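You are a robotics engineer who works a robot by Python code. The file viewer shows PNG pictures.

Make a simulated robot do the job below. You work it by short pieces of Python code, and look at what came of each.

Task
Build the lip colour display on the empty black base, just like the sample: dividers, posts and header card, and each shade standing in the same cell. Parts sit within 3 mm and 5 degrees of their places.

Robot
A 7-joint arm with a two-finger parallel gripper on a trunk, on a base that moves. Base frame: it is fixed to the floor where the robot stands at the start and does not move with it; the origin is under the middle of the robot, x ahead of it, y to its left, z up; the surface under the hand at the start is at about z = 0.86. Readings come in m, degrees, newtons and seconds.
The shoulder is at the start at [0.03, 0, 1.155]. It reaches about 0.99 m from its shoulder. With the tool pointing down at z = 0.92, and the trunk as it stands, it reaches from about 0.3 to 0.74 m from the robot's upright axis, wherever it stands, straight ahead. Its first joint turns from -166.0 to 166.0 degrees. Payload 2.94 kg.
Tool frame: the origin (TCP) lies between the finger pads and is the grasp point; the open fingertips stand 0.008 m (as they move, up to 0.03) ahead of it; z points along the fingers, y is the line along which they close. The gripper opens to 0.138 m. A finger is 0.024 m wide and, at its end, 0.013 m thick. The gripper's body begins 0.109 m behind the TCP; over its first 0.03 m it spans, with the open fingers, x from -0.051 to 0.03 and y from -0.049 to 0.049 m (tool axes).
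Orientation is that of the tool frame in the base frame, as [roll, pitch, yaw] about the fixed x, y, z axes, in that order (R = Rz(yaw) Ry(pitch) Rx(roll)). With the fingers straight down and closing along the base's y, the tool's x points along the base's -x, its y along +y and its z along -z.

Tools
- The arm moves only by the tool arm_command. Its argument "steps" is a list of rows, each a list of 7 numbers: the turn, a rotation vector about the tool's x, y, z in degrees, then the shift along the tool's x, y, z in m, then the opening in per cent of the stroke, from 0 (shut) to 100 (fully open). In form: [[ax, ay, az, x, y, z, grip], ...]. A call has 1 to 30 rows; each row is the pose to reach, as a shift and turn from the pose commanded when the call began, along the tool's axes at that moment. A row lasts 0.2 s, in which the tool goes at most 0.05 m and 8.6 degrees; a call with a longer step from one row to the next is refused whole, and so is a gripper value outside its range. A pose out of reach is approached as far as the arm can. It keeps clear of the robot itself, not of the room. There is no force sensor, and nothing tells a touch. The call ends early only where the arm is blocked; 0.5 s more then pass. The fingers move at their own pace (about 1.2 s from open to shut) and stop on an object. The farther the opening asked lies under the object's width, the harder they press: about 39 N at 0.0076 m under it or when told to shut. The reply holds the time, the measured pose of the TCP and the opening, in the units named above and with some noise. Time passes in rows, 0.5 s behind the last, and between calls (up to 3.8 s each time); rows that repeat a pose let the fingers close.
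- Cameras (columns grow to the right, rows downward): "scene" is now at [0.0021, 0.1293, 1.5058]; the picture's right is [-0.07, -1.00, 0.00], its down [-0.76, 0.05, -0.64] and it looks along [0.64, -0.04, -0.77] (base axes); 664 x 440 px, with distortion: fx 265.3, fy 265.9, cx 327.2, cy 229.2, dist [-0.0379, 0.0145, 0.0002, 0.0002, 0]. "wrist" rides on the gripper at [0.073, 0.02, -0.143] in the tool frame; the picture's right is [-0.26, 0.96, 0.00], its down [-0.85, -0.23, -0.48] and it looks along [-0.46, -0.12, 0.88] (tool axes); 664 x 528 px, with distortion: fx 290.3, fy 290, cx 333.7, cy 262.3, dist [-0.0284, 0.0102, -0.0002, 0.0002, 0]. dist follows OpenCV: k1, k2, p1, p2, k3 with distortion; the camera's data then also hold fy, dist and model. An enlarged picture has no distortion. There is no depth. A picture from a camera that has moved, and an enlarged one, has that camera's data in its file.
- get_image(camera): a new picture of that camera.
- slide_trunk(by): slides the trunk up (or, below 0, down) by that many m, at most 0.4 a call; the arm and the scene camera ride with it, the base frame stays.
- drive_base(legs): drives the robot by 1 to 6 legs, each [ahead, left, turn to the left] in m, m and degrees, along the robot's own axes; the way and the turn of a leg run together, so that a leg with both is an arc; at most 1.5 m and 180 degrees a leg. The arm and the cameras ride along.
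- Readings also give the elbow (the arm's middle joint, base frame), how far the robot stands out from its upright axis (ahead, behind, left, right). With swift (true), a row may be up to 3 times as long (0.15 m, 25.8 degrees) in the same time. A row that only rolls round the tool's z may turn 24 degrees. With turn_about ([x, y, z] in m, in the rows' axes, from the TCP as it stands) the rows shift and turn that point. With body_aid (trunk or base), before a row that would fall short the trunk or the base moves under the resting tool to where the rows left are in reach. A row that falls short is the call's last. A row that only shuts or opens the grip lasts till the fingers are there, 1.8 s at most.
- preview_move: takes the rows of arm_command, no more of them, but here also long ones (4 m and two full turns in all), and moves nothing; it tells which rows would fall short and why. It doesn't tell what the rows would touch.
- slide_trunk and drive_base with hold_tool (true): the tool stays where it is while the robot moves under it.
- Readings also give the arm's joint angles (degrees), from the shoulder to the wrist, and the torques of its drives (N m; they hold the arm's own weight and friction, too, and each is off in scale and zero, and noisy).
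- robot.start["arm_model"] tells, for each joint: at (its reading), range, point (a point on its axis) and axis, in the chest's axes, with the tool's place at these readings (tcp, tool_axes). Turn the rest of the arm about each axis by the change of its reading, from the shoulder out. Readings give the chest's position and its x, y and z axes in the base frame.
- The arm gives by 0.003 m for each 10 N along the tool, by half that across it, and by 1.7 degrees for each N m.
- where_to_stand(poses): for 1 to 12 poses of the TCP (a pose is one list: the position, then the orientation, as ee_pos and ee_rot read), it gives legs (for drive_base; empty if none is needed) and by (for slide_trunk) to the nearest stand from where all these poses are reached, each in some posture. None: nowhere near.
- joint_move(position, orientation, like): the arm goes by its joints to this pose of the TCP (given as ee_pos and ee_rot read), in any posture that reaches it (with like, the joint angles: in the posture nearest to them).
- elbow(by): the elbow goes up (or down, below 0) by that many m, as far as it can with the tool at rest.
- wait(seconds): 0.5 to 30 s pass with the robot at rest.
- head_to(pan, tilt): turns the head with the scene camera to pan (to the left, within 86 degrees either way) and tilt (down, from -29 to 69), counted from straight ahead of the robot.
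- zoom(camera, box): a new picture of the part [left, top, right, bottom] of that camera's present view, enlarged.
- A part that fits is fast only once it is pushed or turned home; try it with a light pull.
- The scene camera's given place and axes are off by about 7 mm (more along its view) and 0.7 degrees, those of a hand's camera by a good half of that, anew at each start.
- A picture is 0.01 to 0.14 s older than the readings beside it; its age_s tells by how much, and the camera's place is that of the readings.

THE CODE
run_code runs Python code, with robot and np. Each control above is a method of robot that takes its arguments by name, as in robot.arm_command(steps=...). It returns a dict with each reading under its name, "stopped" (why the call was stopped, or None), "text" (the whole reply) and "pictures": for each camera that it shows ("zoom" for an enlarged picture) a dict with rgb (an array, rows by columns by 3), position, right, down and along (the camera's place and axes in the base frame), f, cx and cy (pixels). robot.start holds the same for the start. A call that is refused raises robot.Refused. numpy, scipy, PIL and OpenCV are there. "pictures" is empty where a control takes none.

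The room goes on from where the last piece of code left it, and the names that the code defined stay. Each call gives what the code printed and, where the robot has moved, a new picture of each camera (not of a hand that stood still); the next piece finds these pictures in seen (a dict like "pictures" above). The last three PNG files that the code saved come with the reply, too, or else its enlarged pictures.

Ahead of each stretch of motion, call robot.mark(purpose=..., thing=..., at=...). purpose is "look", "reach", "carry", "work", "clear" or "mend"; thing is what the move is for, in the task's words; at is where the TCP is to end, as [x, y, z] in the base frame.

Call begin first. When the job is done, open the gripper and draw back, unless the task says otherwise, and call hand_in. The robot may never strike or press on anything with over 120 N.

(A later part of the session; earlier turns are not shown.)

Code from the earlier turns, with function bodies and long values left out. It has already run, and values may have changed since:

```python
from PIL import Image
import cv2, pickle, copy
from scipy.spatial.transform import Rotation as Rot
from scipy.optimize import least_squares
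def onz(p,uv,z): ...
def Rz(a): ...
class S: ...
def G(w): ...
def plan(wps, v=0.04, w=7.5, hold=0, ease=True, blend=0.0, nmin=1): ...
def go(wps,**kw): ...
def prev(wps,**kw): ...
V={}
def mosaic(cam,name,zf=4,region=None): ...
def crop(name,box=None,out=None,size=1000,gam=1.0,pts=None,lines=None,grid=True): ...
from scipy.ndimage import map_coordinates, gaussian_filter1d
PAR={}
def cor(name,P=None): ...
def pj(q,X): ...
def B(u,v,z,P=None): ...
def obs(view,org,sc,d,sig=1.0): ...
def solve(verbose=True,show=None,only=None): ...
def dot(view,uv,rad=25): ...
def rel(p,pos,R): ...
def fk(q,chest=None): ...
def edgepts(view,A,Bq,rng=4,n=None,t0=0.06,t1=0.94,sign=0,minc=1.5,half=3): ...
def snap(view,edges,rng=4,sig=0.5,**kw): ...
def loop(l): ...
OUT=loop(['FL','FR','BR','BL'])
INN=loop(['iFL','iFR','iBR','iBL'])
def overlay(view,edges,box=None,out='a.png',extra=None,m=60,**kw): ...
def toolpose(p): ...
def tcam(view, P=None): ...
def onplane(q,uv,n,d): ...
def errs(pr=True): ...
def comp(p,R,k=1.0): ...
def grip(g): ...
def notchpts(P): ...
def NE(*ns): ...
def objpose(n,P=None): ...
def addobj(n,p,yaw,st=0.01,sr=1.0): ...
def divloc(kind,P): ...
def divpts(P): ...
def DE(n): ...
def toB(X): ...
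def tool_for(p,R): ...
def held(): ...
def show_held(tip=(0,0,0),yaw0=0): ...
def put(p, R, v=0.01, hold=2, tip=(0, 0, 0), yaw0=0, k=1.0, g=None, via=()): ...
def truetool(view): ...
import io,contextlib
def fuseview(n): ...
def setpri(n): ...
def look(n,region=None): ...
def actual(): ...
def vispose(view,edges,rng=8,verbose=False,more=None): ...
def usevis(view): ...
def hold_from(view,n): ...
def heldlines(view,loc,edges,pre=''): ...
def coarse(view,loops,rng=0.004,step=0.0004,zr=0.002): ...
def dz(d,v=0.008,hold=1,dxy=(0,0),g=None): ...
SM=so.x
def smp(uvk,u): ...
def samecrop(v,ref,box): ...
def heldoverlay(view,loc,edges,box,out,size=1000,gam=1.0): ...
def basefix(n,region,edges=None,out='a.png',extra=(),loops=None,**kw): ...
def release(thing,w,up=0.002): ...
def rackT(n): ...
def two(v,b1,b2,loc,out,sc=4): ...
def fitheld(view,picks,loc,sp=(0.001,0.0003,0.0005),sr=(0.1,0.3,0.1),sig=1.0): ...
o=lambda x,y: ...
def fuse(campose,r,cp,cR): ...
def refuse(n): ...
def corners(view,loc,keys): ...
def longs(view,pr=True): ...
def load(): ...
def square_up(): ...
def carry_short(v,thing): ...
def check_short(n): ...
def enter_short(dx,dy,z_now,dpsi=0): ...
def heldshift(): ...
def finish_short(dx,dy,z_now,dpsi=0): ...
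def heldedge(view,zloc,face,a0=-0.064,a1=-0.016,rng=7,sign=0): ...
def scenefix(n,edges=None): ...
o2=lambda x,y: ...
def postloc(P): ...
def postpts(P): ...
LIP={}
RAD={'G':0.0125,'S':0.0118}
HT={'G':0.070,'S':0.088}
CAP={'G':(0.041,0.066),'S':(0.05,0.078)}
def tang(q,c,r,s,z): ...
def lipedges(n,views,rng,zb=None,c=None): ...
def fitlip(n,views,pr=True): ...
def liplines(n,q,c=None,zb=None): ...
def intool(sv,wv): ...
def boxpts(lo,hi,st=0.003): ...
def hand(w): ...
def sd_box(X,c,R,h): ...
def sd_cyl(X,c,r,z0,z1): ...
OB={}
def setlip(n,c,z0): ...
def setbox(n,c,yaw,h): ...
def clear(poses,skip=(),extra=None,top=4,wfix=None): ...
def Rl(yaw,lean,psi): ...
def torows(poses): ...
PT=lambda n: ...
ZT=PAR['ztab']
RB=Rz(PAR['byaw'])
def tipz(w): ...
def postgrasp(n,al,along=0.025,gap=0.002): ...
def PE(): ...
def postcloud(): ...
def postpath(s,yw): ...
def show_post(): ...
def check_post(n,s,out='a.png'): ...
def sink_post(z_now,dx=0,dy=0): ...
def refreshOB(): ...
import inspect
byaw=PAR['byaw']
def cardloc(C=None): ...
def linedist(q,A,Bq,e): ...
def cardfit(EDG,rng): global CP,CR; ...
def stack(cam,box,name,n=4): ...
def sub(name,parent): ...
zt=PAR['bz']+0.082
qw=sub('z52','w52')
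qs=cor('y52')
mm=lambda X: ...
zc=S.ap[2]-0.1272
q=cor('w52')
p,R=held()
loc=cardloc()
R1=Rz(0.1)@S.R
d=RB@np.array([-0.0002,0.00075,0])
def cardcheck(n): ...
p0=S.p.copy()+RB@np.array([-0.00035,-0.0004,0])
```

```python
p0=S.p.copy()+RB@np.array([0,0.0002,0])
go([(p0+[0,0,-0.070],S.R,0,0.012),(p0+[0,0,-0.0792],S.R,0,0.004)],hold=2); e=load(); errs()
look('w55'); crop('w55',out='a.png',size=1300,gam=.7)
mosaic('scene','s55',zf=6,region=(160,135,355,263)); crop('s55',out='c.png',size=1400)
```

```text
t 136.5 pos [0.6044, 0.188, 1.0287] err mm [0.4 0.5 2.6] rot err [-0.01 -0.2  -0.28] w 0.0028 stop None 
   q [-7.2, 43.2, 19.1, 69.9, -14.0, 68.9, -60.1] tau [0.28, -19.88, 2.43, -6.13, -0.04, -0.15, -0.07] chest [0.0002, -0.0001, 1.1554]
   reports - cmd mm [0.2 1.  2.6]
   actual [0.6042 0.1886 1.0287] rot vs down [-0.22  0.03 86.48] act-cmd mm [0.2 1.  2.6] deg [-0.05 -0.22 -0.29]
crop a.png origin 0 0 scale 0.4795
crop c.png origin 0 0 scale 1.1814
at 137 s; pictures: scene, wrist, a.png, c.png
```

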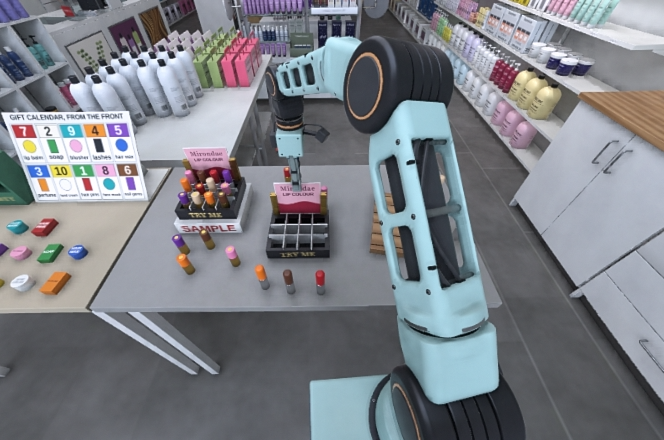

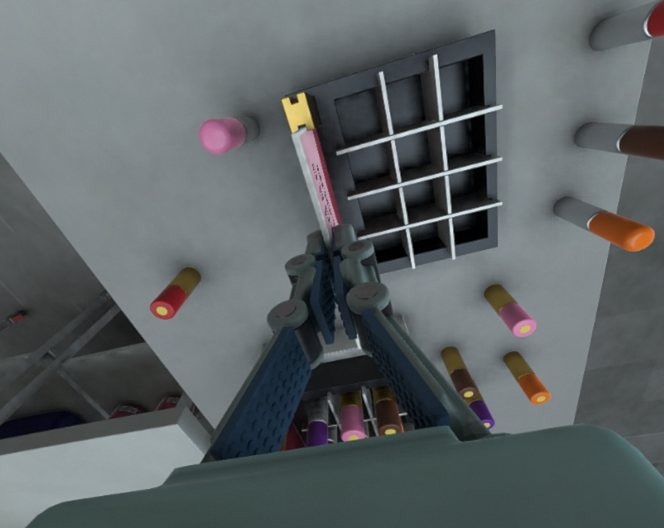

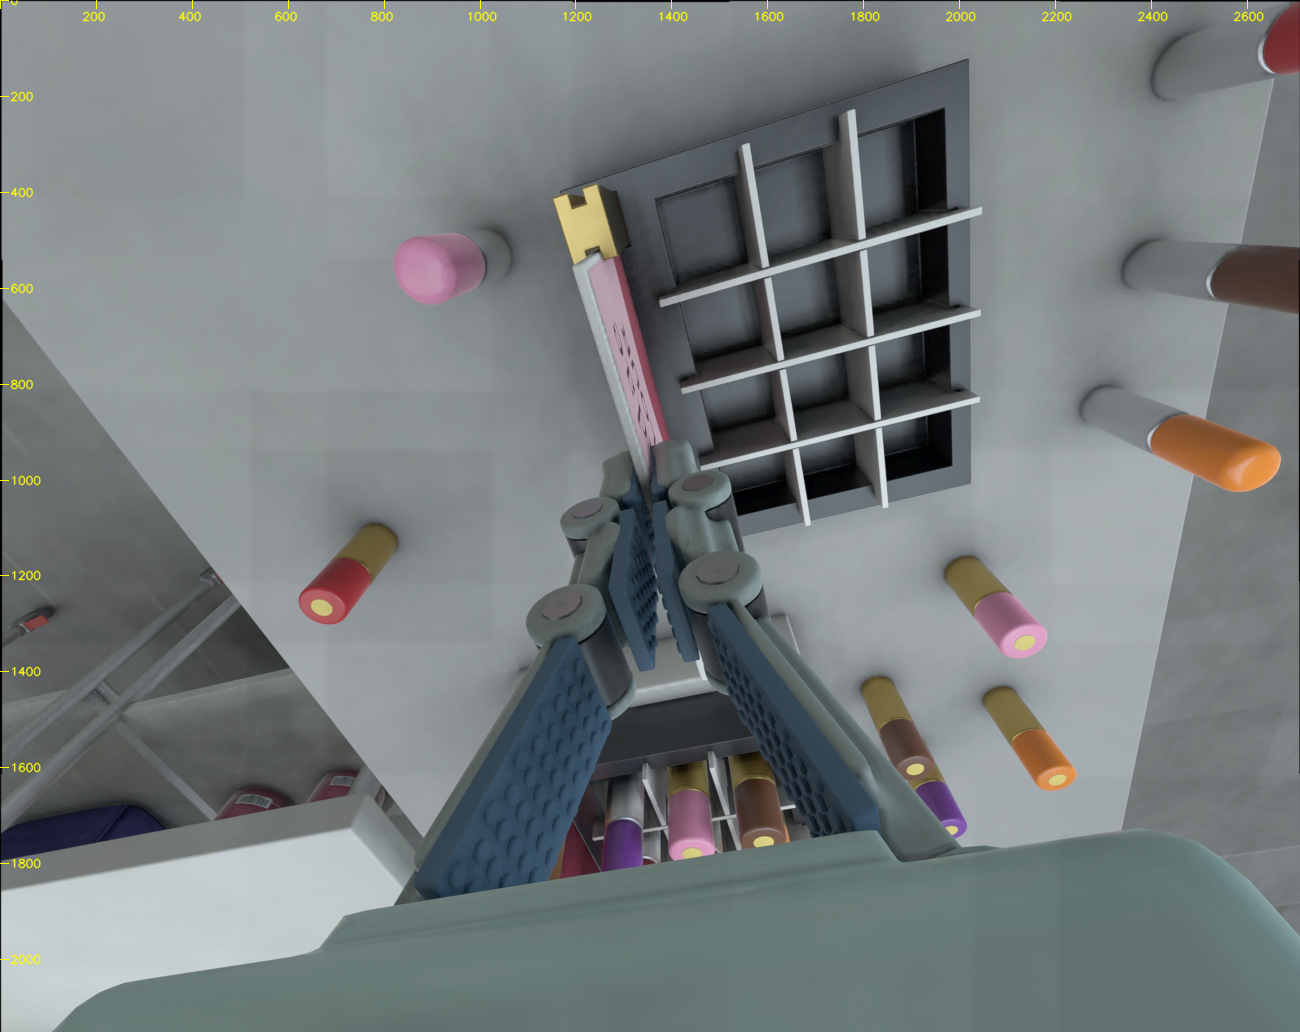

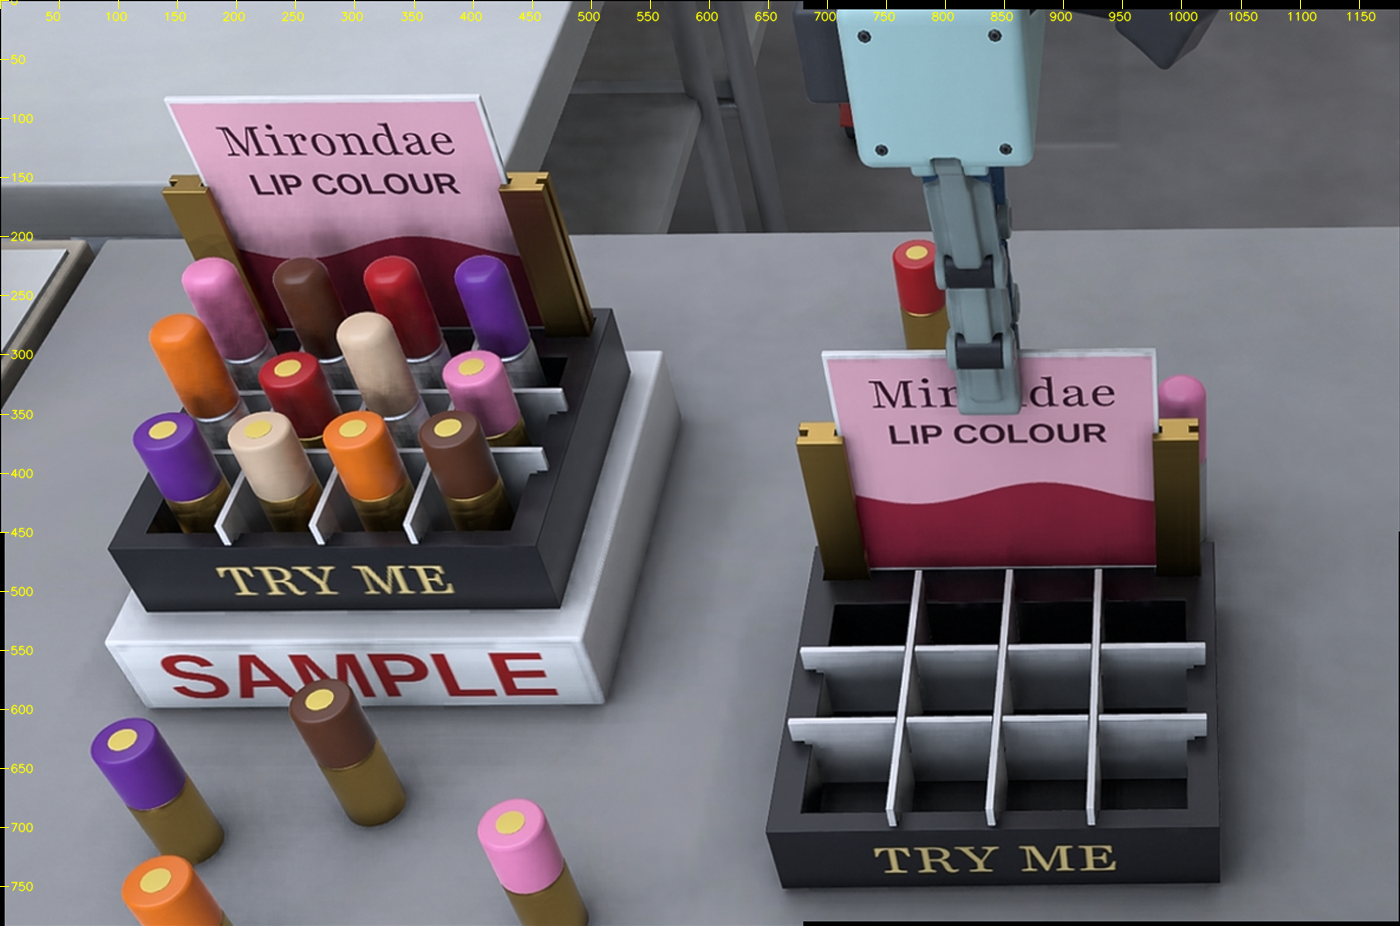

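```python
print(CAP,HT,RAD); print(list(V))
with contextlib.redirect_stdout(io.StringIO()): vispose('w55',OUT+INN,rng=6)
usevis('w55')
for v,o in (('w52','a.png'),('w55','b.png'),('w50','c.png')):
    q=cor(v); L=[]
    for n in LIP:
        if (LIP[n]-q['position'])@q['along']>0.05: L+=[(pj(q,a),pj(q,b)) for a,b in liplines(n,q)]
    crop(v,(500,0,2700,1900),out=o,size=1500,gam=.7,lines=L)
```

```text
{'G': (0.041, 0.066), 'S': (0.052, 0.08)} {'G': 0.07, 'S': 0.092} {'G': 0.0126, 'S': 0.0114}
['w0', 's0', 'w1', 's1', 'w1b', 'w2', 's2', 'w3', 's3', 'w4', 's4', 'w5', 'w6', 's6', 'smp', 'w7', 'w8', 'w9', 'w10', 's10', 'w11', 's11', 'w12', 'w13', 's13', 'w14', 's14', 'w15', 's15', 'w16', 'w17', 'w18', 's18', 'w19', 'w20', 'w21', 'tmp', 'w22', 's22', 'w23', 'w24', 's24', 'w25', 'w26', 'w27', 's27', 'w28', 'w29', 's29', 'w30', 'w31', 'w32', 's32', 'w33', 'w34', 'w35', 'w36', 'w37', 'w38', 's38', 'w39', 'w40', 'w41', 'w42', 'w43', 's43', 'w44', 'w45', 'w46', 'w47', 'w48', 'w49', 'w50', 's50', 'w51', 'w52', 's52', 'z52', 'y52', 'w53', 'z53', 'y53', 'w54', 'z54', 'y54', 'w55', 's55']
   vision [0.604  0.1877 1.0289] act-cmd mm [-0.   0.2  2.8] deg [-0.08 -0.27 -0.28]
crop a.png origin 500 0 scale 0.6818
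crop b.png origin 500 0 scale 0.6818
crop c.png origin 500 0 scale 0.6818
at 137 s; pictures: a.png, b.png, c.png
```

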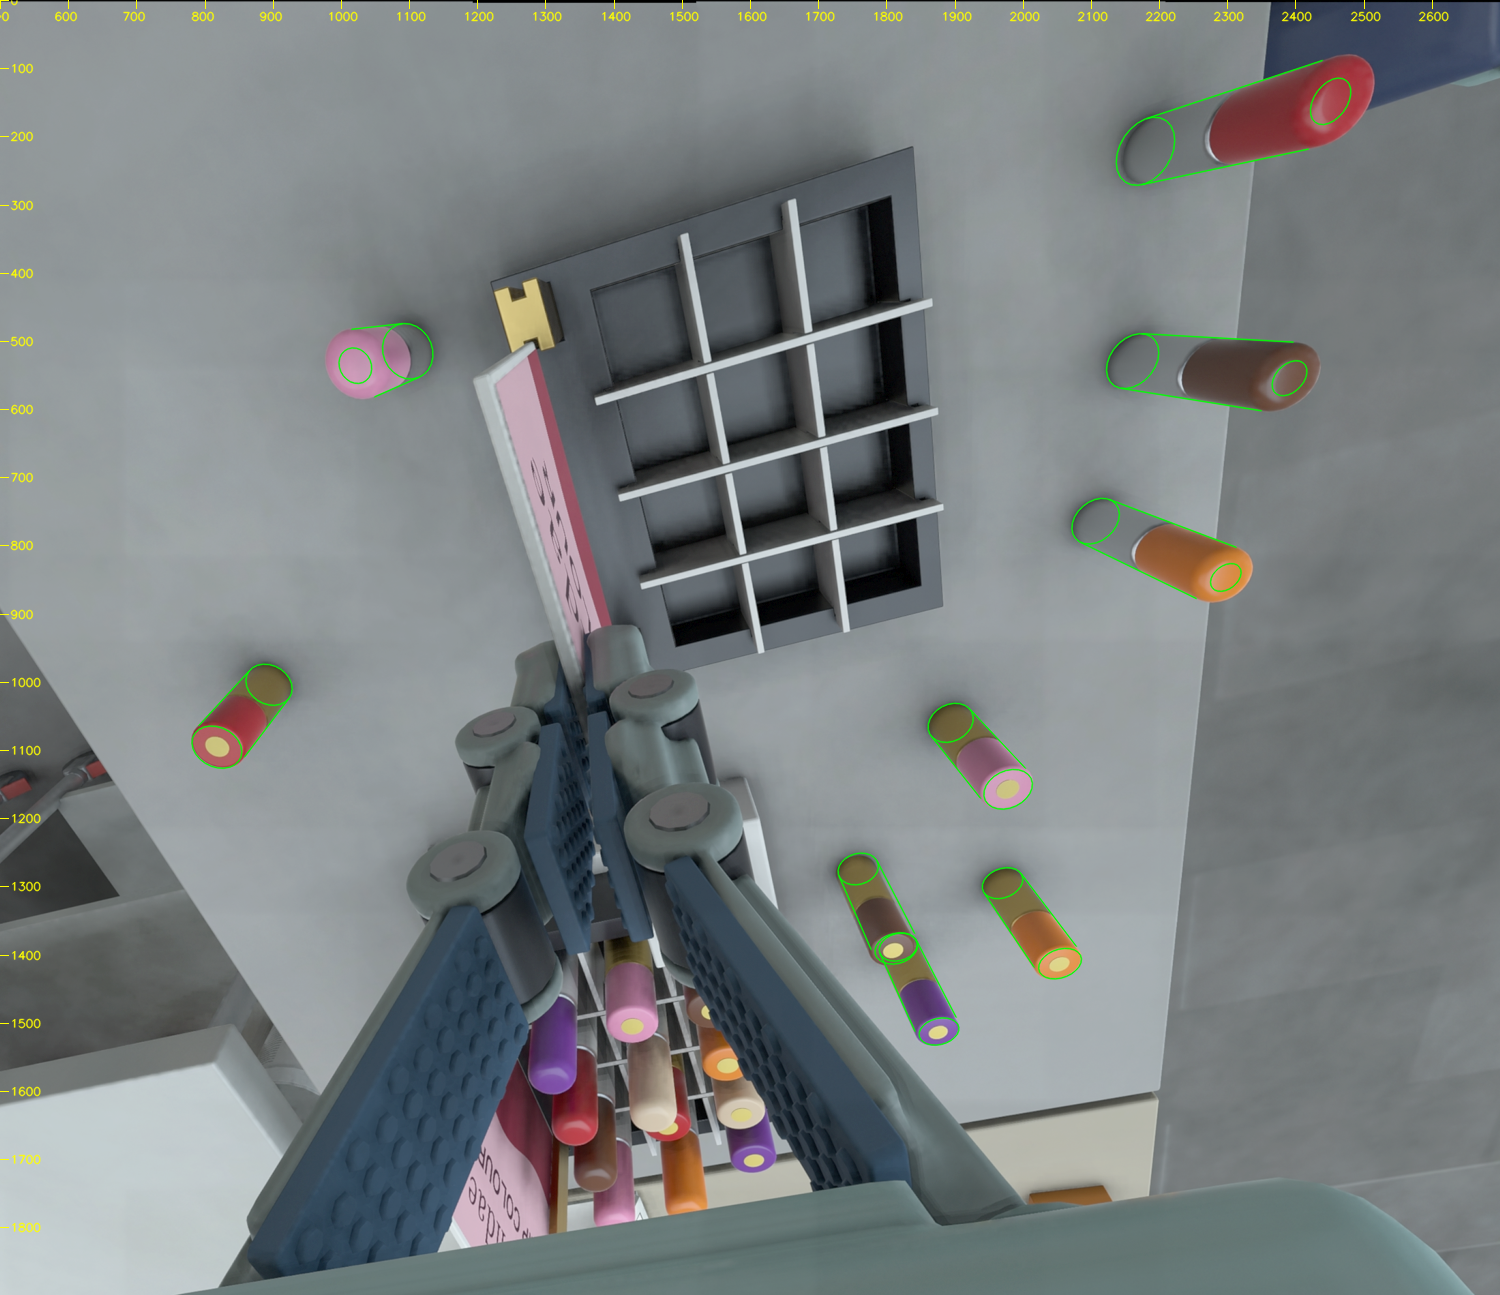

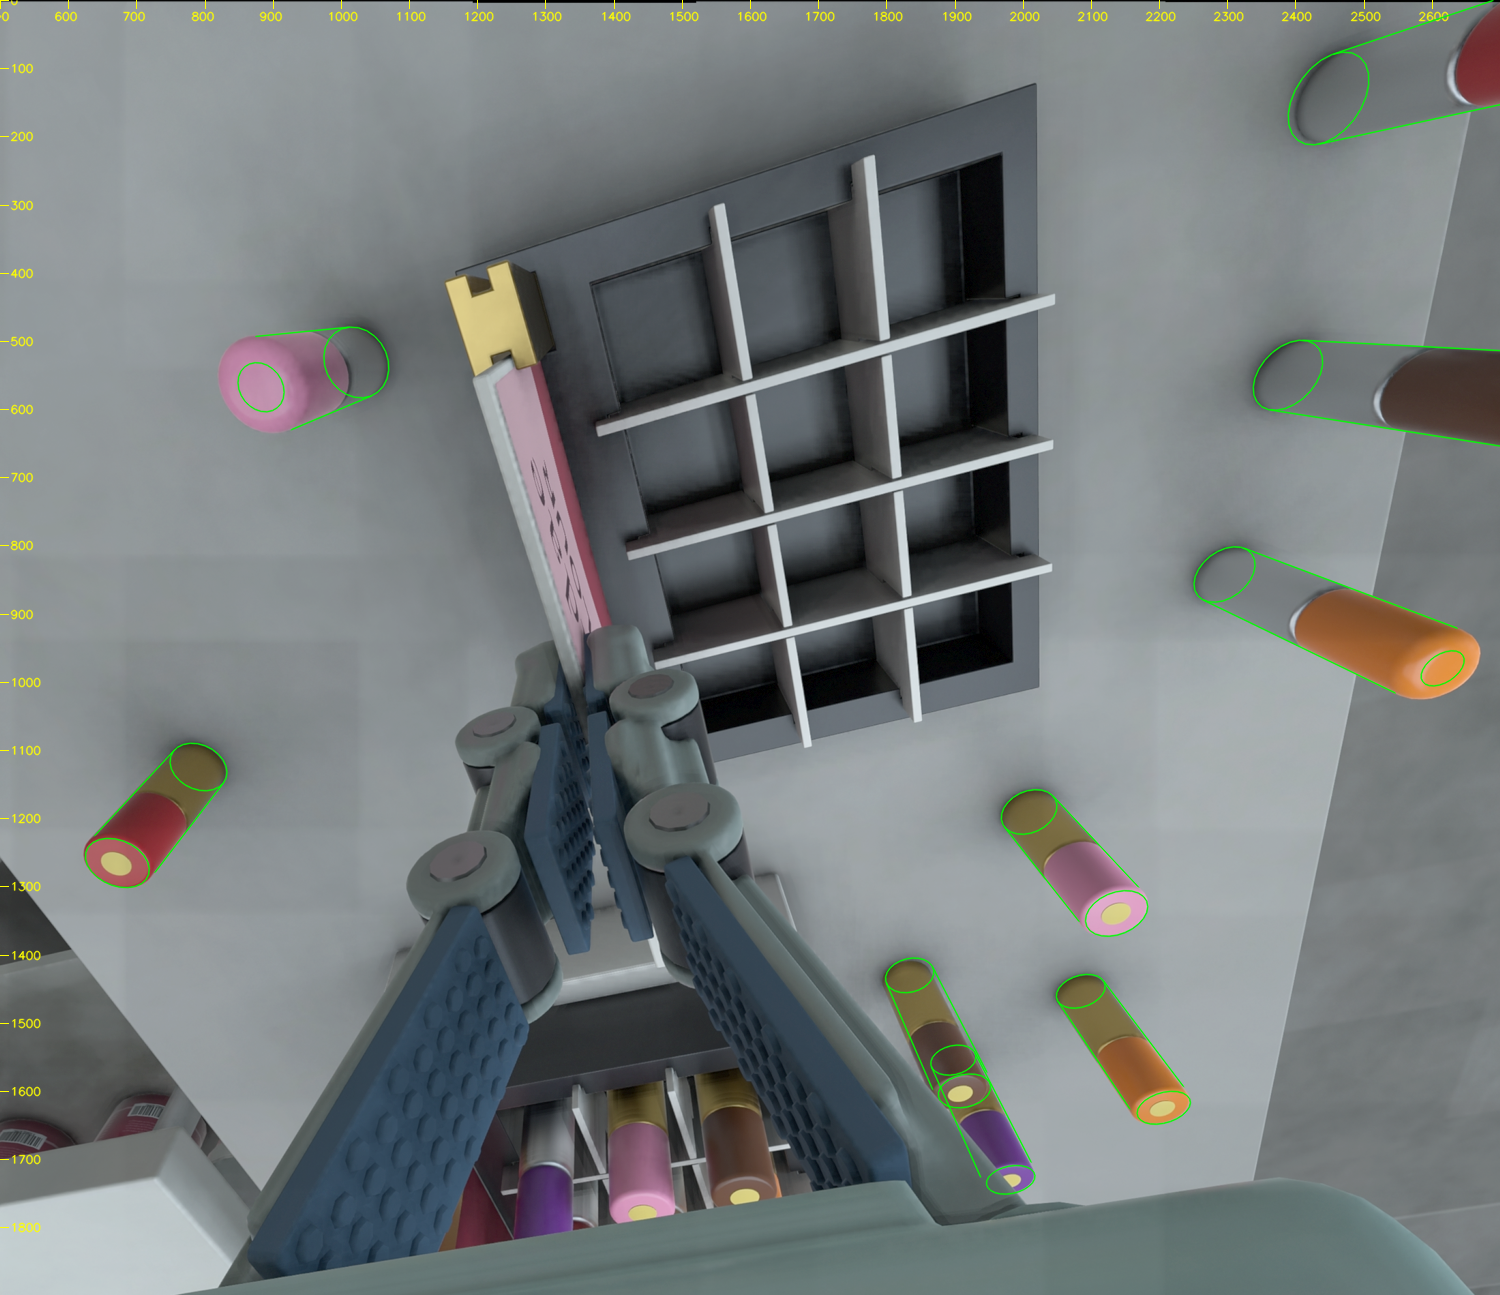

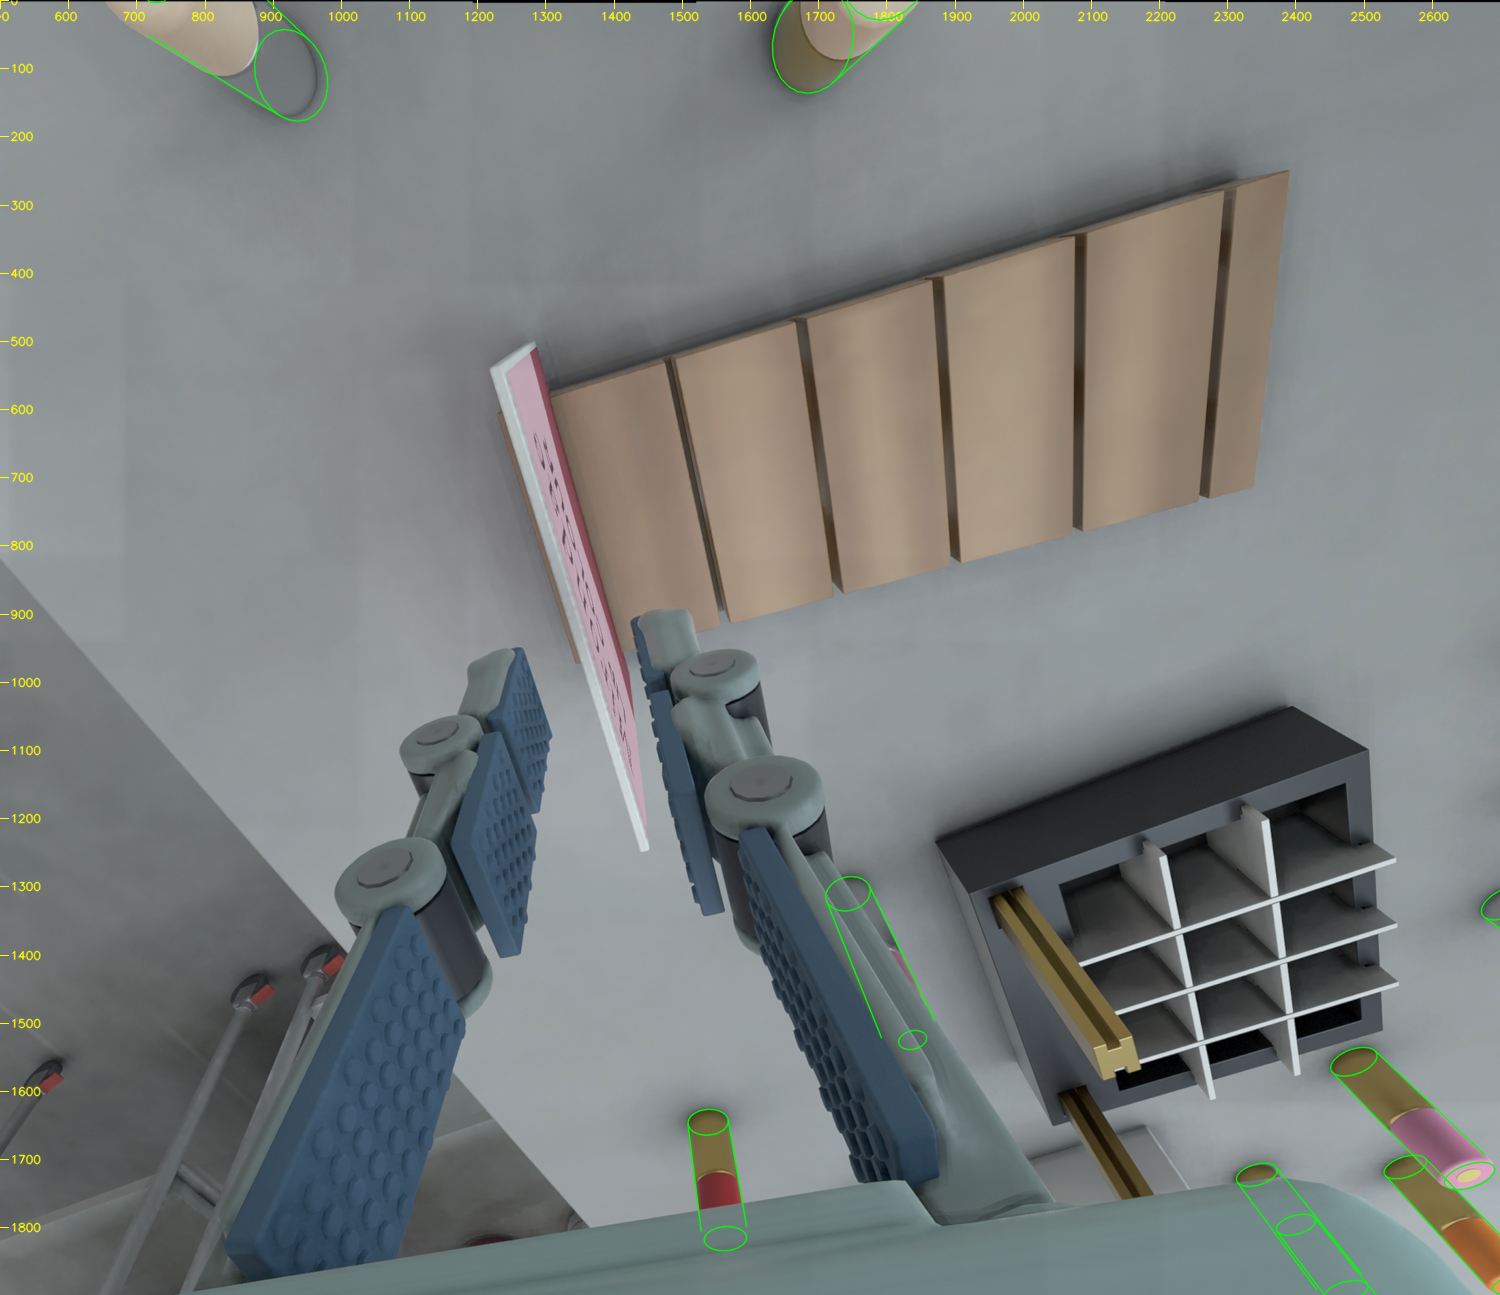

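```python
from scipy.spatial import ConvexHull
SH={'G':dict(r=0.0126,H=0.070,rf=0.002,z0=0.038),'S':dict(r=0.0114,H=0.093,rf=0.007,z0=0.05)}
def pjm(q,X):
    d=X-q['position']; z=d@q['along']; return np.c_[q['cx']+q['f']*(d@q['right'])/z,q['cy']+q['f']*(d@q['down'])/z]
_A=np.linspace(0,2*np.pi,72,endpoint=False)
def capmesh(sh):
    pr=[(sh['r'],sh['z0'])]+[(sh['r']-sh['rf']+sh['rf']*np.cos(a),sh['H']-sh['rf']+sh['rf']*np.sin(a)) for a in np.linspace(0,np.pi/2,8)]
    return np.vstack([np.c_[r*np.cos(_A),r*np.sin(_A),np.full(72,z)] for r,z in pr])
def hull(q,p,sh,R=np.eye(3)):
    U=pjm(q,p+capmesh(sh)@R.T); h=ConvexHull(U); return U,h
def sdist(h,E): return (E@h.equations[:,:2].T+h.equations[:,2]).max(1)
def siledges(v,q,p,sh,rng,R=np.eye(3)):
    P_=V[v]
    if 'gray' not in P_: P_['gray']=cv2.GaussianBlur(P_['rgb'].astype(np.float32),(0,0),0.8)
    im=P_['gray']; H,W=im.shape[:2]
    if (p+R@[0,0,sh['H']]-q['position'])@q['along']<0.05: return np.zeros((0,2))
    U,h=hull(q,p,sh,R); px=q['f']/((p+R@[0,0,sh['H']]-q['position'])@q['along']); rp=max(2.,rng*px)
    vs=h.vertices; S_=[]; acc=0
    for a,b in zip(vs,np.roll(vs,-1)):
        if a<72 and b<72: continue
        L=np.linalg.norm(U[b]-U[a]); t=(U[b]-U[a])/L; step=max(2,px*1.2)
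        while acc<L: S_.append((U[a]+t*acc,np.array([t[1],-t[0]]))); acc+=step
        acc-=L
    s=np.arange(-rp-3,rp+3.01,0.25); out=[]; ins=[]
    for c,nn in S_:
        if not(rp+5<c[0]<W-rp-5 and rp+5<c[1]<H-rp-5): continue
        t=np.array([-nn[1],nn[0]]); Q=c+s[:,None,None]*nn+np.arange(-1,2)[None,:,None]*t
        pr=np.stack([map_coordinates(im[...,k],[Q[...,1],Q[...,0]],order=1).mean(1) for k in range(3)],1)
        ch=pr/np.maximum(pr.sum(1,keepdims=True),30)*np.median(pr.sum(1))
        g=np.linalg.norm(gaussian_filter1d(pr,3,axis=0,order=1),axis=1)*4
        i=12+np.argmax(g[12:-12])
        if g[i]<3 or i in (12,len(s)-13): continue
        a=pr[i-12]; 
        if a[0]<a[1]+6: continue   # all caps have more red than green; fingers and table have not
        o=pr[i+12]
        d=0.5*(g[i-1]-g[i+1])/(g[i-1]-2*g[i]+g[i+1]); out.append(c+(s[i]+.25*d)*nn)
    return np.array(out).reshape(-1,2)
def fitsil(names,views,shape=False,pos=None,rngs=(0.003,0.001),pr=True,sp=0.004):
    pos=pos or {n:np.r_[LIP[n][:2],ZT] for n in names}; kd=names[0][-1]; sh=dict(SH[kd]); Q={v:cor(v) for v in views}; p0={n:pos[n].copy() for n in names}
    for rng in rngs:
        E=[(n,v,siledges(v,Q[v],pos[n],sh,rng)) for n in names for v in views]; E=[e for e in E if len(e[2])>=10]
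        def un(x):
            return {n:np.r_[x[2*i:2*i+2],p0[n][2]] for i,n in enumerate(names)},(dict(sh,r=x[-3],H=x[-2],rf=x[-1]) if shape else sh)
        def f(x):
            P_,s2=un(x); o=[]
            for n,v,e in E:
                px=Q[v]['f']/((P_[n]+[0,0,sh['H']]-Q[v]['position'])@Q[v]['along']); o.append(sdist(hull(Q[v],P_[n],s2)[1],e)/px/0.0003)
            return np.concatenate(o+[(P_[n]-p0[n])[:2]/sp for n in names])
        x0=np.r_[np.concatenate([pos[n][:2] for n in names]),[sh['r'],sh['H'],sh['rf']] if shape else []]
        so=least_squares(f,x0,x_scale=1e-3,loss='cauchy',diff_step=1e-5); pos,sh=un(so.x)
    if pr:
        k=0; rep={n:[] for n in names}
        for n,v,e in E: rep[n].append((v,len(e),round(float(np.median(np.abs(so.fun[k:k+len(e)])))*.3,2))); k+=len(e)
        for n in names: print(n,pos[n].round(4),'moved',((pos[n]-p0[n])*1000).round(1)[:2],rep[n])
        if shape: print({k:round(v*1000,2) for k,v in sh.items()})
    return pos,sh
pos,sh=fitsil(['orangeS','brownS','redS','pinkS'],['w52','w54','w55','s0'],shape=True,rngs=(0.003,0.0015,0.001)); SH['S']=sh
for n in pos: LIP[n][:2]=pos[n][:2]
pos,sh=fitsil(['pinkG','redG','brownG','orangeG','purpleG'],['w52','w54','w55','s55','s0'],shape=True,rngs=(0.003,0.0015,0.001)); SH['G']=sh
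for n in pos: LIP[n][:2]=pos[n][:2]
```

```text
orangeS [0.3699 0.2867 0.86  ] moved [0. 0.] []
brownS [0.3515 0.2161 0.86  ] moved [0. 0.] []
redS [0.3456 0.1355 0.86  ] moved [0. 0.] []
pinkS [0.6637 0.1061 0.86  ] moved [0. 0.] []
{'r': np.float64(11.4), 'H': np.float64(93.0), 'rf': np.float64(7.0), 'z0': 50.0}
pinkG [0.4518 0.3796 0.86  ] moved [0. 0.] []
redG [0.8073 0.2338 0.86  ] moved [0. 0.] []
brownG [0.5192 0.4671 0.86  ] moved [0. 0.] []
orangeG [0.4337 0.5082 0.86  ] moved [0. 0.] []
purpleG [0.5047 0.5417 0.86  ] moved [0. 0.] []
{'r': np.float64(12.6), 'H': np.float64(70.0), 'rf': np.float64(2.0), 'z0': 38.0}
at 137 s; pictures: none, as the robot has not moved
```

```python
q=cor('w52'); p=np.r_[LIP['pinkG'][:2],ZT]; U,h=hull(q,p,SH['G']); print(U.min(0),U.max(0),pj(q,p),len(h.vertices))
e=siledges('w52',q,p,SH['G'],0.003); print(e.shape, V['w52']['gray'].shape)
```

```text
[1900.316  1078.4918] [2014.2735 1186.2537] [1893.5155 1059.8048] 80
(1, 2) (2154, 2711, 3)
at 137 s; pictures: none, as the robot has not moved
```

```python
src=inspect.getsource(siledges)
exec(src.replace("i=12+np.argmax(g[12:-12])","i=12+np.argmax(g[12:-12]); DBG.append((g[i],i,len(s),pr[i-12],pr[i+12]))").replace('def siledges','def siledges_d'))
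DBG=[]; siledges_d('w52',q,p,SH['G'],0.003); print(len(DBG)); [print(d) for d in DBG[::8]]
```

```text
1
(np.float32(12.5489645), np.int64(48), 96, array([172.6426, 105.9427, 142.6259], dtype=float32), array([121.6782, 126.6408, 131.2878], dtype=float32))
at 137 s; pictures: none, as the robot has not moved
```

```python
exec(src.replace("px*1.2","px*0.0012"))
pos,sh=fitsil(['orangeS','brownS','redS','pinkS'],['w52','w54','w55','s0'],shape=True,rngs=(0.003,0.0015,0.001)); SH['S']=sh
for n in pos: LIP[n][:2]=pos[n][:2]
pos,sh=fitsil(['pinkG','redG','brownG','orangeG','purpleG'],['w52','w54','w55','s55','s0'],shape=True,rngs=(0.003,0.0015,0.001)); SH['G']=sh
for n in pos: LIP[n][:2]=pos[n][:2]
```

```text
orangeS [0.3698 0.2867 0.86  ] moved [-0.1 -0. ] [('w52', 76, 0.06), ('w55', 90, 0.1), ('s0', 65, 0.08)]
brownS [0.3514 0.2161 0.86  ] moved [-0.1  0. ] [('w52', 69, 0.11), ('w55', 27, 0.09), ('s0', 63, 0.11)]
redS [0.3431 0.1357 0.86  ] moved [-2.5  0.2] [('w52', 85, 0.08), ('s0', 62, 0.11)]
pinkS [0.6637 0.106  0.86  ] moved [-0.  -0.1] [('w52', 49, 0.08), ('w54', 11, 0.09), ('w55', 54, 0.23), ('s0', 70, 0.17)]
{'r': np.float64(11.32), 'H': np.float64(93.41), 'rf': np.float64(5.06), 'z0': 50.0}
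pinkG [0.4518 0.3796 0.86  ] moved [-0.1 -0. ] [('w52', 65, 0.11), ('w55', 73, 0.14), ('s55', 63, 0.1), ('s0', 62, 0.08)]
redG [0.8074 0.2337 0.86  ] moved [ 0.1 -0.1] [('w52', 62, 0.1), ('w55', 69, 0.27), ('s55', 48, 0.15), ('s0', 57, 0.14)]
brownG [0.5211 0.4681 0.86  ] moved [1.9 1. ] [('w52', 64, 0.07), ('w55', 64, 0.29), ('s55', 65, 0.13), ('s0', 64, 0.12)]
orangeG [0.4341 0.5085 0.86  ] moved [0.5 0.3] [('w52', 73, 0.06), ('w55', 81, 0.08), ('s55', 54, 0.09), ('s0', 66, 0.07)]
purpleG [0.5053 0.5421 0.86  ] moved [0.6 0.4] [('w52', 72, 0.07), ('w55', 40, 0.07), ('s55', 69, 0.07), ('s0', 69, 0.04)]
{'r': np.float64(12.54), 'H': np.float64(69.77), 'rf': np.float64(1.86), 'z0': 38.0}
at 137 s; pictures: none, as the robot has not moved
```

```python
for n in ('nudeG','nudeS','purpleS'):
    pos,_=fitsil([n],['s0','w0','w1','w2','w3','w49','w50','w46','w47'],rngs=(0.004,0.0015,0.001)); LIP[n][:2]=pos[n][:2]
HT['S']=0.0934; HT['G']=0.0698; RAD['S']=0.01135; RAD['G']=0.01255
for n in LIP: setlip(n,LIP[n],ZT)
setbox('card',B(0.0806,0,PAR['bz']+0.0625),byaw,(0.0015,0.0684,0.0625))
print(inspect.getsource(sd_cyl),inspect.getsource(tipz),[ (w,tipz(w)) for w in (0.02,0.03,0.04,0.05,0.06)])
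print(S.last["joints allow a turn about the tool's z of"], robot.start['arm_model'] if False else [j['range'] for j in robot.start['arm_model']['joints']] if 'joints' in robot.start['arm_model'] else robot.start['arm_model'])
print(SM)
```

```text
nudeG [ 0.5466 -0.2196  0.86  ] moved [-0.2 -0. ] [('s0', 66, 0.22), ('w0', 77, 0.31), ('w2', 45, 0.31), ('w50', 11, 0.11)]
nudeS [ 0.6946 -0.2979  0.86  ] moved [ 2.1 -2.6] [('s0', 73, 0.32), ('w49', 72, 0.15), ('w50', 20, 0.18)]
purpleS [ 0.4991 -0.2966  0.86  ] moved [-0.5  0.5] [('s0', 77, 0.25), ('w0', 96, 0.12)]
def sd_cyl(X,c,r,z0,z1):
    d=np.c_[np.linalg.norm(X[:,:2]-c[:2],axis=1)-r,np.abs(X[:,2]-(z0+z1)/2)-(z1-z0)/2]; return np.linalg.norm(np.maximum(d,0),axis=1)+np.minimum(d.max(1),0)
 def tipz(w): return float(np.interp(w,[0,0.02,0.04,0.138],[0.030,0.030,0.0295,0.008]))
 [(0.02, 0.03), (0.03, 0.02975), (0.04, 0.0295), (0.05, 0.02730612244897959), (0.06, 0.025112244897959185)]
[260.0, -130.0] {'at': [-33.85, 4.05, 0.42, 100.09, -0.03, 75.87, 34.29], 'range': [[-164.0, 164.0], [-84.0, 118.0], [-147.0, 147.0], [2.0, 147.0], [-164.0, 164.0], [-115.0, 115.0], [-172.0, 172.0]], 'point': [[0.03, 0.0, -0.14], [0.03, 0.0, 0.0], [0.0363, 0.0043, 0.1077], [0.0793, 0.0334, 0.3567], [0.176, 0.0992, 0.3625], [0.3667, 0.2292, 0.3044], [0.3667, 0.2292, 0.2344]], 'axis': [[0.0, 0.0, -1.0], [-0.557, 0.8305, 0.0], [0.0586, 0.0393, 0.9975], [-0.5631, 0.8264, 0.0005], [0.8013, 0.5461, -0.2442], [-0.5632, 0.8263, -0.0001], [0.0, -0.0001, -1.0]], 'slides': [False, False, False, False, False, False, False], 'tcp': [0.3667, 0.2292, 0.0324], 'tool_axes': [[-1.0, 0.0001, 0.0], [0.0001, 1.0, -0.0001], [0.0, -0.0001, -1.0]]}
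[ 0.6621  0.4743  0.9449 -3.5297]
at 137 s; pictures: none, as the robot has not moved
```

```python
ZF=PAR['bz']-0.028
CELL=dict(pinkS=(40,60),brownS=(40,20),redS=(40,-20),purpleS=(40,-60),orangeS=(0,60),redG=(0,20),nudeS=(0,-20),pinkG=(0,-60),purpleG=(-40,60),nudeG=(-40,20),orangeG=(-40,-20),brownG=(-40,-60))
def cell(n): return B(CELL[n][0]/1000,CELL[n][1]/1000,ZF)
def grasp(kd,psi,lean,depth,dx=0):
    R=Rl(psi,lean,0); xo=depth*np.sin(np.radians(lean))/2+dx
    return np.array([0,0,HT[kd]-depth])-R@np.array([xo,0,0.030]),R
def clr(p,R,w,skip=(),names=None):
    best=(9,None)
    for pn,X in hand(w).items():
        W=p+X@R.T
        for n in (names or OB):
            if n in skip: continue
            d=OB[n](W).min()
            if d<best[0]: best=(d,(pn,n))
    return best
def clrf(p,R,w,names):
    W=p+hand(w)['fingers']@R.T; return min((OB[n](W).min(),n) for n in names)
ORDER=['redG','pinkG','brownG','nudeG','orangeG','purpleG','pinkS','purpleS','brownS','redS','orangeS','nudeS']
keep=dict(OB); done=[]
for n in ORDER:
    kd=n[-1]; names=['L0','L1','S0','S1','S2','card','postL','postR']+done; res=[]
    leans={'redG':[25],'purpleG':[10],'nudeS':[12]}.get(n,[0] if n not in('brownS','redS') else [0,6,12,18])
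    for psi in (-45,-35,0,35,45,90):
      for lean in leans:
        for depth in (0.018,0.022):
          for dx in ([0] if n not in('brownS','redS') else [-.002,0,.002]):
            o,R=grasp(kd,psi+byaw,lean,depth,dx); d=min(clrf(cell(n)+o+[0,0,h],R,2*RAD[kd]+0.006,names) for h in (0,0.008,0.02))
            res.append((round(d[0]*1000,1),d[1],psi,lean,depth,dx))
    print(n,*[sorted([r for r in res if r[4]==dp],reverse=True)[:4] for dp in (0.018,0.022)],sep='\n   ')
    setlip(n,cell(n),ZF); done.append(n)
OB.clear(); OB.update(keep)
```

```text
redG
   [(np.float64(8.1), 'S1', 0, 25, 0.018, 0), (np.float64(8.1), 'L0', 90, 25, 0.018, 0), (np.float64(8.1), 'L0', 45, 25, 0.018, 0), (np.float64(8.1), 'L0', 35, 25, 0.018, 0)]
   [(np.float64(4.4), 'S1', 0, 25, 0.022, 0), (np.float64(4.4), 'L0', 90, 25, 0.022, 0), (np.float64(4.4), 'L0', 45, 25, 0.022, 0), (np.float64(4.4), 'L0', 35, 25, 0.022, 0)]
pinkG
   [(np.float64(11.6), 'S0', 0, 0, 0.018, 0), (np.float64(11.6), 'L0', 90, 0, 0.018, 0), (np.float64(11.6), 'L0', 45, 0, 0.018, 0), (np.float64(11.6), 'L0', 35, 0, 0.018, 0)]
   [(np.float64(7.6), 'S0', 0, 0, 0.022, 0), (np.float64(7.6), 'L0', 90, 0, 0.022, 0), (np.float64(7.6), 'L0', 45, 0, 0.022, 0), (np.float64(7.6), 'L0', 35, 0, 0.022, 0)]
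brownG
   [(np.float64(11.6), 'S0', 0, 0, 0.018, 0), (np.float64(8.2), 'pinkG', 35, 0, 0.018, 0), (np.float64(8.2), 'pinkG', -35, 0, 0.018, 0), (np.float64(3.7), 'pinkG', 45, 0, 0.018, 0)]
   [(np.float64(7.6), 'S0', 0, 0, 0.022, 0), (np.float64(7.6), 'L0', 35, 0, 0.022, 0), (np.float64(7.6), 'L0', -35, 0, 0.022, 0), (np.float64(3.7), 'pinkG', 45, 0, 0.022, 0)]
nudeG
   [(np.float64(11.6), 'S1', 0, 0, 0.018, 0), (np.float64(8.2), 'redG', 35, 0, 0.018, 0), (np.float64(8.2), 'redG', -35, 0, 0.018, 0), (np.float64(3.7), 'redG', 45, 0, 0.018, 0)]
   [(np.float64(7.6), 'S1', 0, 0, 0.022, 0), (np.float64(7.6), 'L0', 35, 0, 0.022, 0), (np.float64(7.6), 'L0', -35, 0, 0.022, 0), (np.float64(3.7), 'redG', 45, 0, 0.022, 0)]
orangeG
   [(np.float64(11.6), 'L0', 90, 0, 0.018, 0), (np.float64(3.7), 'nudeG', 45, 0, 0.018, 0), (np.float64(3.7), 'nudeG', -45, 0, 0.018, 0), (np.float64(-0.8), 'nudeG', 35, 0, 0.018, 0)]
   [(np.float64(7.6), 'L0', 90, 0, 0.022, 0), (np.float64(3.7), 'nudeG', 45, 0, 0.022, 0), (np.float64(3.7), 'nudeG', -45, 0, 0.022, 0), (np.float64(-0.8), 'nudeG', 35, 0, 0.022, 0)]
purpleG
   [(np.float64(9.8), 'L0', 90, 10, 0.018, 0), (np.float64(2.4), 'nudeG', -45, 10, 0.018, 0), (np.float64(1.9), 'nudeG', 45, 10, 0.018, 0), (np.float64(-1.1), 'nudeG', 0, 10, 0.018, 0)]
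   [(np.float64(5.8), 'L0', 90, 10, 0.022, 0), (np.float64(2.1), 'nudeG', -45, 10, 0.022, 0), (np.float64(1.6), 'nudeG', 45, 10, 0.022, 0), (np.float64(-1.1), 'nudeG', 0, 10, 0.022, 0)]
pinkS
   [(np.float64(19.1), 'redG', 0, 0, 0.018, 0), (np.float64(6.4), 'card', 35, 0, 0.018, 0), (np.float64(2.9), 'card', 45, 0, 0.018, 0), (np.float64(2.8), 'postL', -35, 0, 0.018, 0)]
   [(np.float64(18.3), 'redG', 0, 0, 0.022, 0), (np.float64(6.2), 'card', 35, 0, 0.022, 0), (np.float64(2.6), 'card', 45, 0, 0.022, 0), (np.float64(2.0), 'postL', -35, 0, 0.022, 0)]
purpleS
   [(np.float64(19.8), 'pinkG', 0, 0, 0.018, 0), (np.float64(6.4), 'card', -35, 0, 0.018, 0), (np.float64(2.9), 'card', -45, 0, 0.018, 0), (np.float64(2.8), 'postR', 35, 0, 0.018, 0)]
   [(np.float64(19.0), 'pinkG', 0, 0, 0.022, 0), (np.float64(6.2), 'card', -35, 0, 0.022, 0), (np.float64(2.6), 'card', -45, 0, 0.022, 0), (np.float64(2.0), 'postR', 35, 0, 0.022, 0)]
brownS
   [(np.float64(5.2), 'redG', 45, 6, 0.018, -0.002), (np.float64(5.1), 'redG', 45, 12, 0.018, -0.002), (np.float64(4.9), 'pinkS', 45, 18, 0.018, -0.002), (np.float64(4.8), 'pinkS', -45, 12, 0.018, 0.002)]
   [(np.float64(4.4), 'pinkS', -45, 12, 0.022, 0.002), (np.float64(4.3), 'pinkS', 45, 18, 0.022, -0.002), (np.float64(4.3), 'card', -45, 6, 0.022, 0.002), (np.float64(4.1), 'redG', 45, 12, 0.022, -0.002)]
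redS
   [(np.float64(4.0), 'purpleS', 45, 6, 0.018, 0), (np.float64(4.0), 'brownS', -45, 6, 0.018, 0), (np.float64(3.0), 'purpleS', 45, 0, 0.018, -0.002), (np.float64(3.0), 'brownS', -45, 0, 0.018, -0.002)]
   [(np.float64(3.8), 'purpleS', 45, 6, 0.022, 0), (np.float64(3.8), 'brownS', -45, 6, 0.022, 0), (np.float64(3.0), 'purpleS', 45, 0, 0.022, -0.002), (np.float64(3.0), 'brownS', -45, 0, 0.022, -0.002)]
orangeS
   [(np.float64(5.8), 'redG', 35, 0, 0.018, 0), (np.float64(5.8), 'redG', 0, 0, 0.018, 0), (np.float64(5.8), 'redG', -35, 0, 0.018, 0), (np.float64(5.0), 'pinkS', 45, 0, 0.018, 0)]
   [(np.float64(4.2), 'redG', 45, 0, 0.022, 0), (np.float64(4.2), 'purpleG', -45, 0, 0.022, 0), (np.float64(1.8), 'redG', 35, 0, 0.022, 0), (np.float64(1.8), 'redG', 0, 0, 0.022, 0)]
nudeS
   [(np.float64(4.8), 'redG', 0, 12, 0.018, 0), (np.float64(4.0), 'redG', -35, 12, 0.018, 0), (np.float64(4.0), 'pinkG', 35, 12, 0.018, 0), (np.float64(3.4), 'redS', 45, 12, 0.018, 0)]
   [(np.float64(3.0), 'redS', 45, 12, 0.022, 0), (np.float64(3.0), 'redS', -45, 12, 0.022, 0), (np.float64(1.9), 'redG', -35, 12, 0.022, 0), (np.float64(1.9), 'pinkG', 35, 12, 0.022, 0)]
at 137 s; pictures: none, as the robot has not moved
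```

```python
def az(p): return np.degrees(np.arctan2(p[1],p[0]))
PL=dict(redG=dict(pp=16,psi=0,lean=25,depth=.020),pinkG=dict(pp=25,psi=10,lean=0,depth=.021),brownG=dict(pp=25,psi=0,lean=0,depth=.021),nudeG=dict(pp=-15,psi=0,lean=0,depth=.021),
        orangeG=dict(pp=85,psi=90,lean=0,depth=.021),purpleG=dict(pp=60,psi=90,lean=10,depth=.021),pinkS=dict(pp=-3,psi=0,lean=0,depth=.022),purpleS=dict(pp=-20,psi=0,lean=0,depth=.022),
        brownS=dict(pp=60,psi=45,lean=8,depth=.019,dx=-.0015),redS=dict(pp=42,psi=45,lean=6,depth=.020),orangeS=dict(pp=20,psi=0,lean=0,depth=.018),nudeS=dict(pp=-20,psi=0,lean=12,depth=.018))
def pickpose(n):
    a=PL[n]; o,R=grasp(n[-1],a['pp'],a['lean'],a['depth'],a.get('dx',0)); return np.r_[LIP[n][:2],ZT]+o-[0,0,0.0005],R
def route(p1,R1,g1,up0,up1,a=0.04,b=0.04,v0=0.016,v1=0.014,slow=0.006,vs=0.004,side=(0,0,0),N=24,start=None,rot=(0.05,0.9)):
    p0,R0_,g0=start or (S.p,S.R,S.g); ez=np.array([0,0,1.]); A=p0+up0*ez; D=p1+up1*ez; c1=A+a*ez; c2=D+b*ez
    t=np.linspace(0,1,N+1)[:,None]; X=(1-t)**3*A+3*t*(1-t)**2*c1+3*t*t*(1-t)*c2+t**3*D+16*(t*(1-t))**2*np.array(side)
    s=np.r_[0,np.cumsum(np.linalg.norm(np.diff(X,axis=0),axis=1))]; L=s[-1]; rv=Rot.from_matrix(R0_.T@R1).as_rotvec()
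    w=[(A,R0_,g0,v0)]
    for x,d in zip(X[1:],s[1:]):
        u=np.clip((d/L-rot[0])/(rot[1]-rot[0]),0,1); u=0.5*u+0.5*u*u*(3-2*u)
        w.append((x,R0_@Rot.from_rotvec(rv*u).as_matrix(),g0+(g1-g0)*u,min(0.042,v0+0.5*d,v1+0.4*(L-d))))
    if slow: w.append((p1+slow*ez,R1,g1,v1))
    w.append((p1,R1,g1,vs if slow else v1)); return w
def dense(w):
    return plan([(a[0],a[1],a[2],0.006) for a in w],w=3,ease=False)
q=cor('w55'); L=[]
for n in CELL:
    c=cell(n)+[0,0,0.028+0.0124]; P_=[c+RB@np.array([a,b,0])*0.0185 for a,b in ((1,1),(1,-1),(-1,-1),(-1,1),(1,1))]
    L+=[(pj(q,a),pj(q,b)) for a,b in zip(P_,P_[1:])]
crop('w55',(1250,80,2150,1180),out='a.png',size=1200,gam=.7,lines=L)
p1,R1=pickpose('redG'); print(p1)
st=(S.p+[0,0,0.002],S.R,G(0.016))
w=route(p1,R1,G(0.042),0.036,0.028,a=0.03,b=0.09,slow=0,v1=0.012,start=st)
w=[st+(0.002,)]+w
print(len(plan(w))); clear(dense(w)[10:],top=6); prev(w)
```

```text
crop a.png origin 1250 80 scale 1.0909
[0.7989 0.2313 0.9382]
20
clear mm: [(('fingers', 'redG'), 8.5, 41), (('fingers', 'card'), 17.3, 0), (('cam', 'card'), 30.9, 42), (('fingers', 'table'), 46.9, 42), (('cam', 'postL'), 62.7, 42), (('fingers', 'postL'), 71.0, 4)]
every row is in reach
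at 137 s; pictures: scene, wrist, a.png
```

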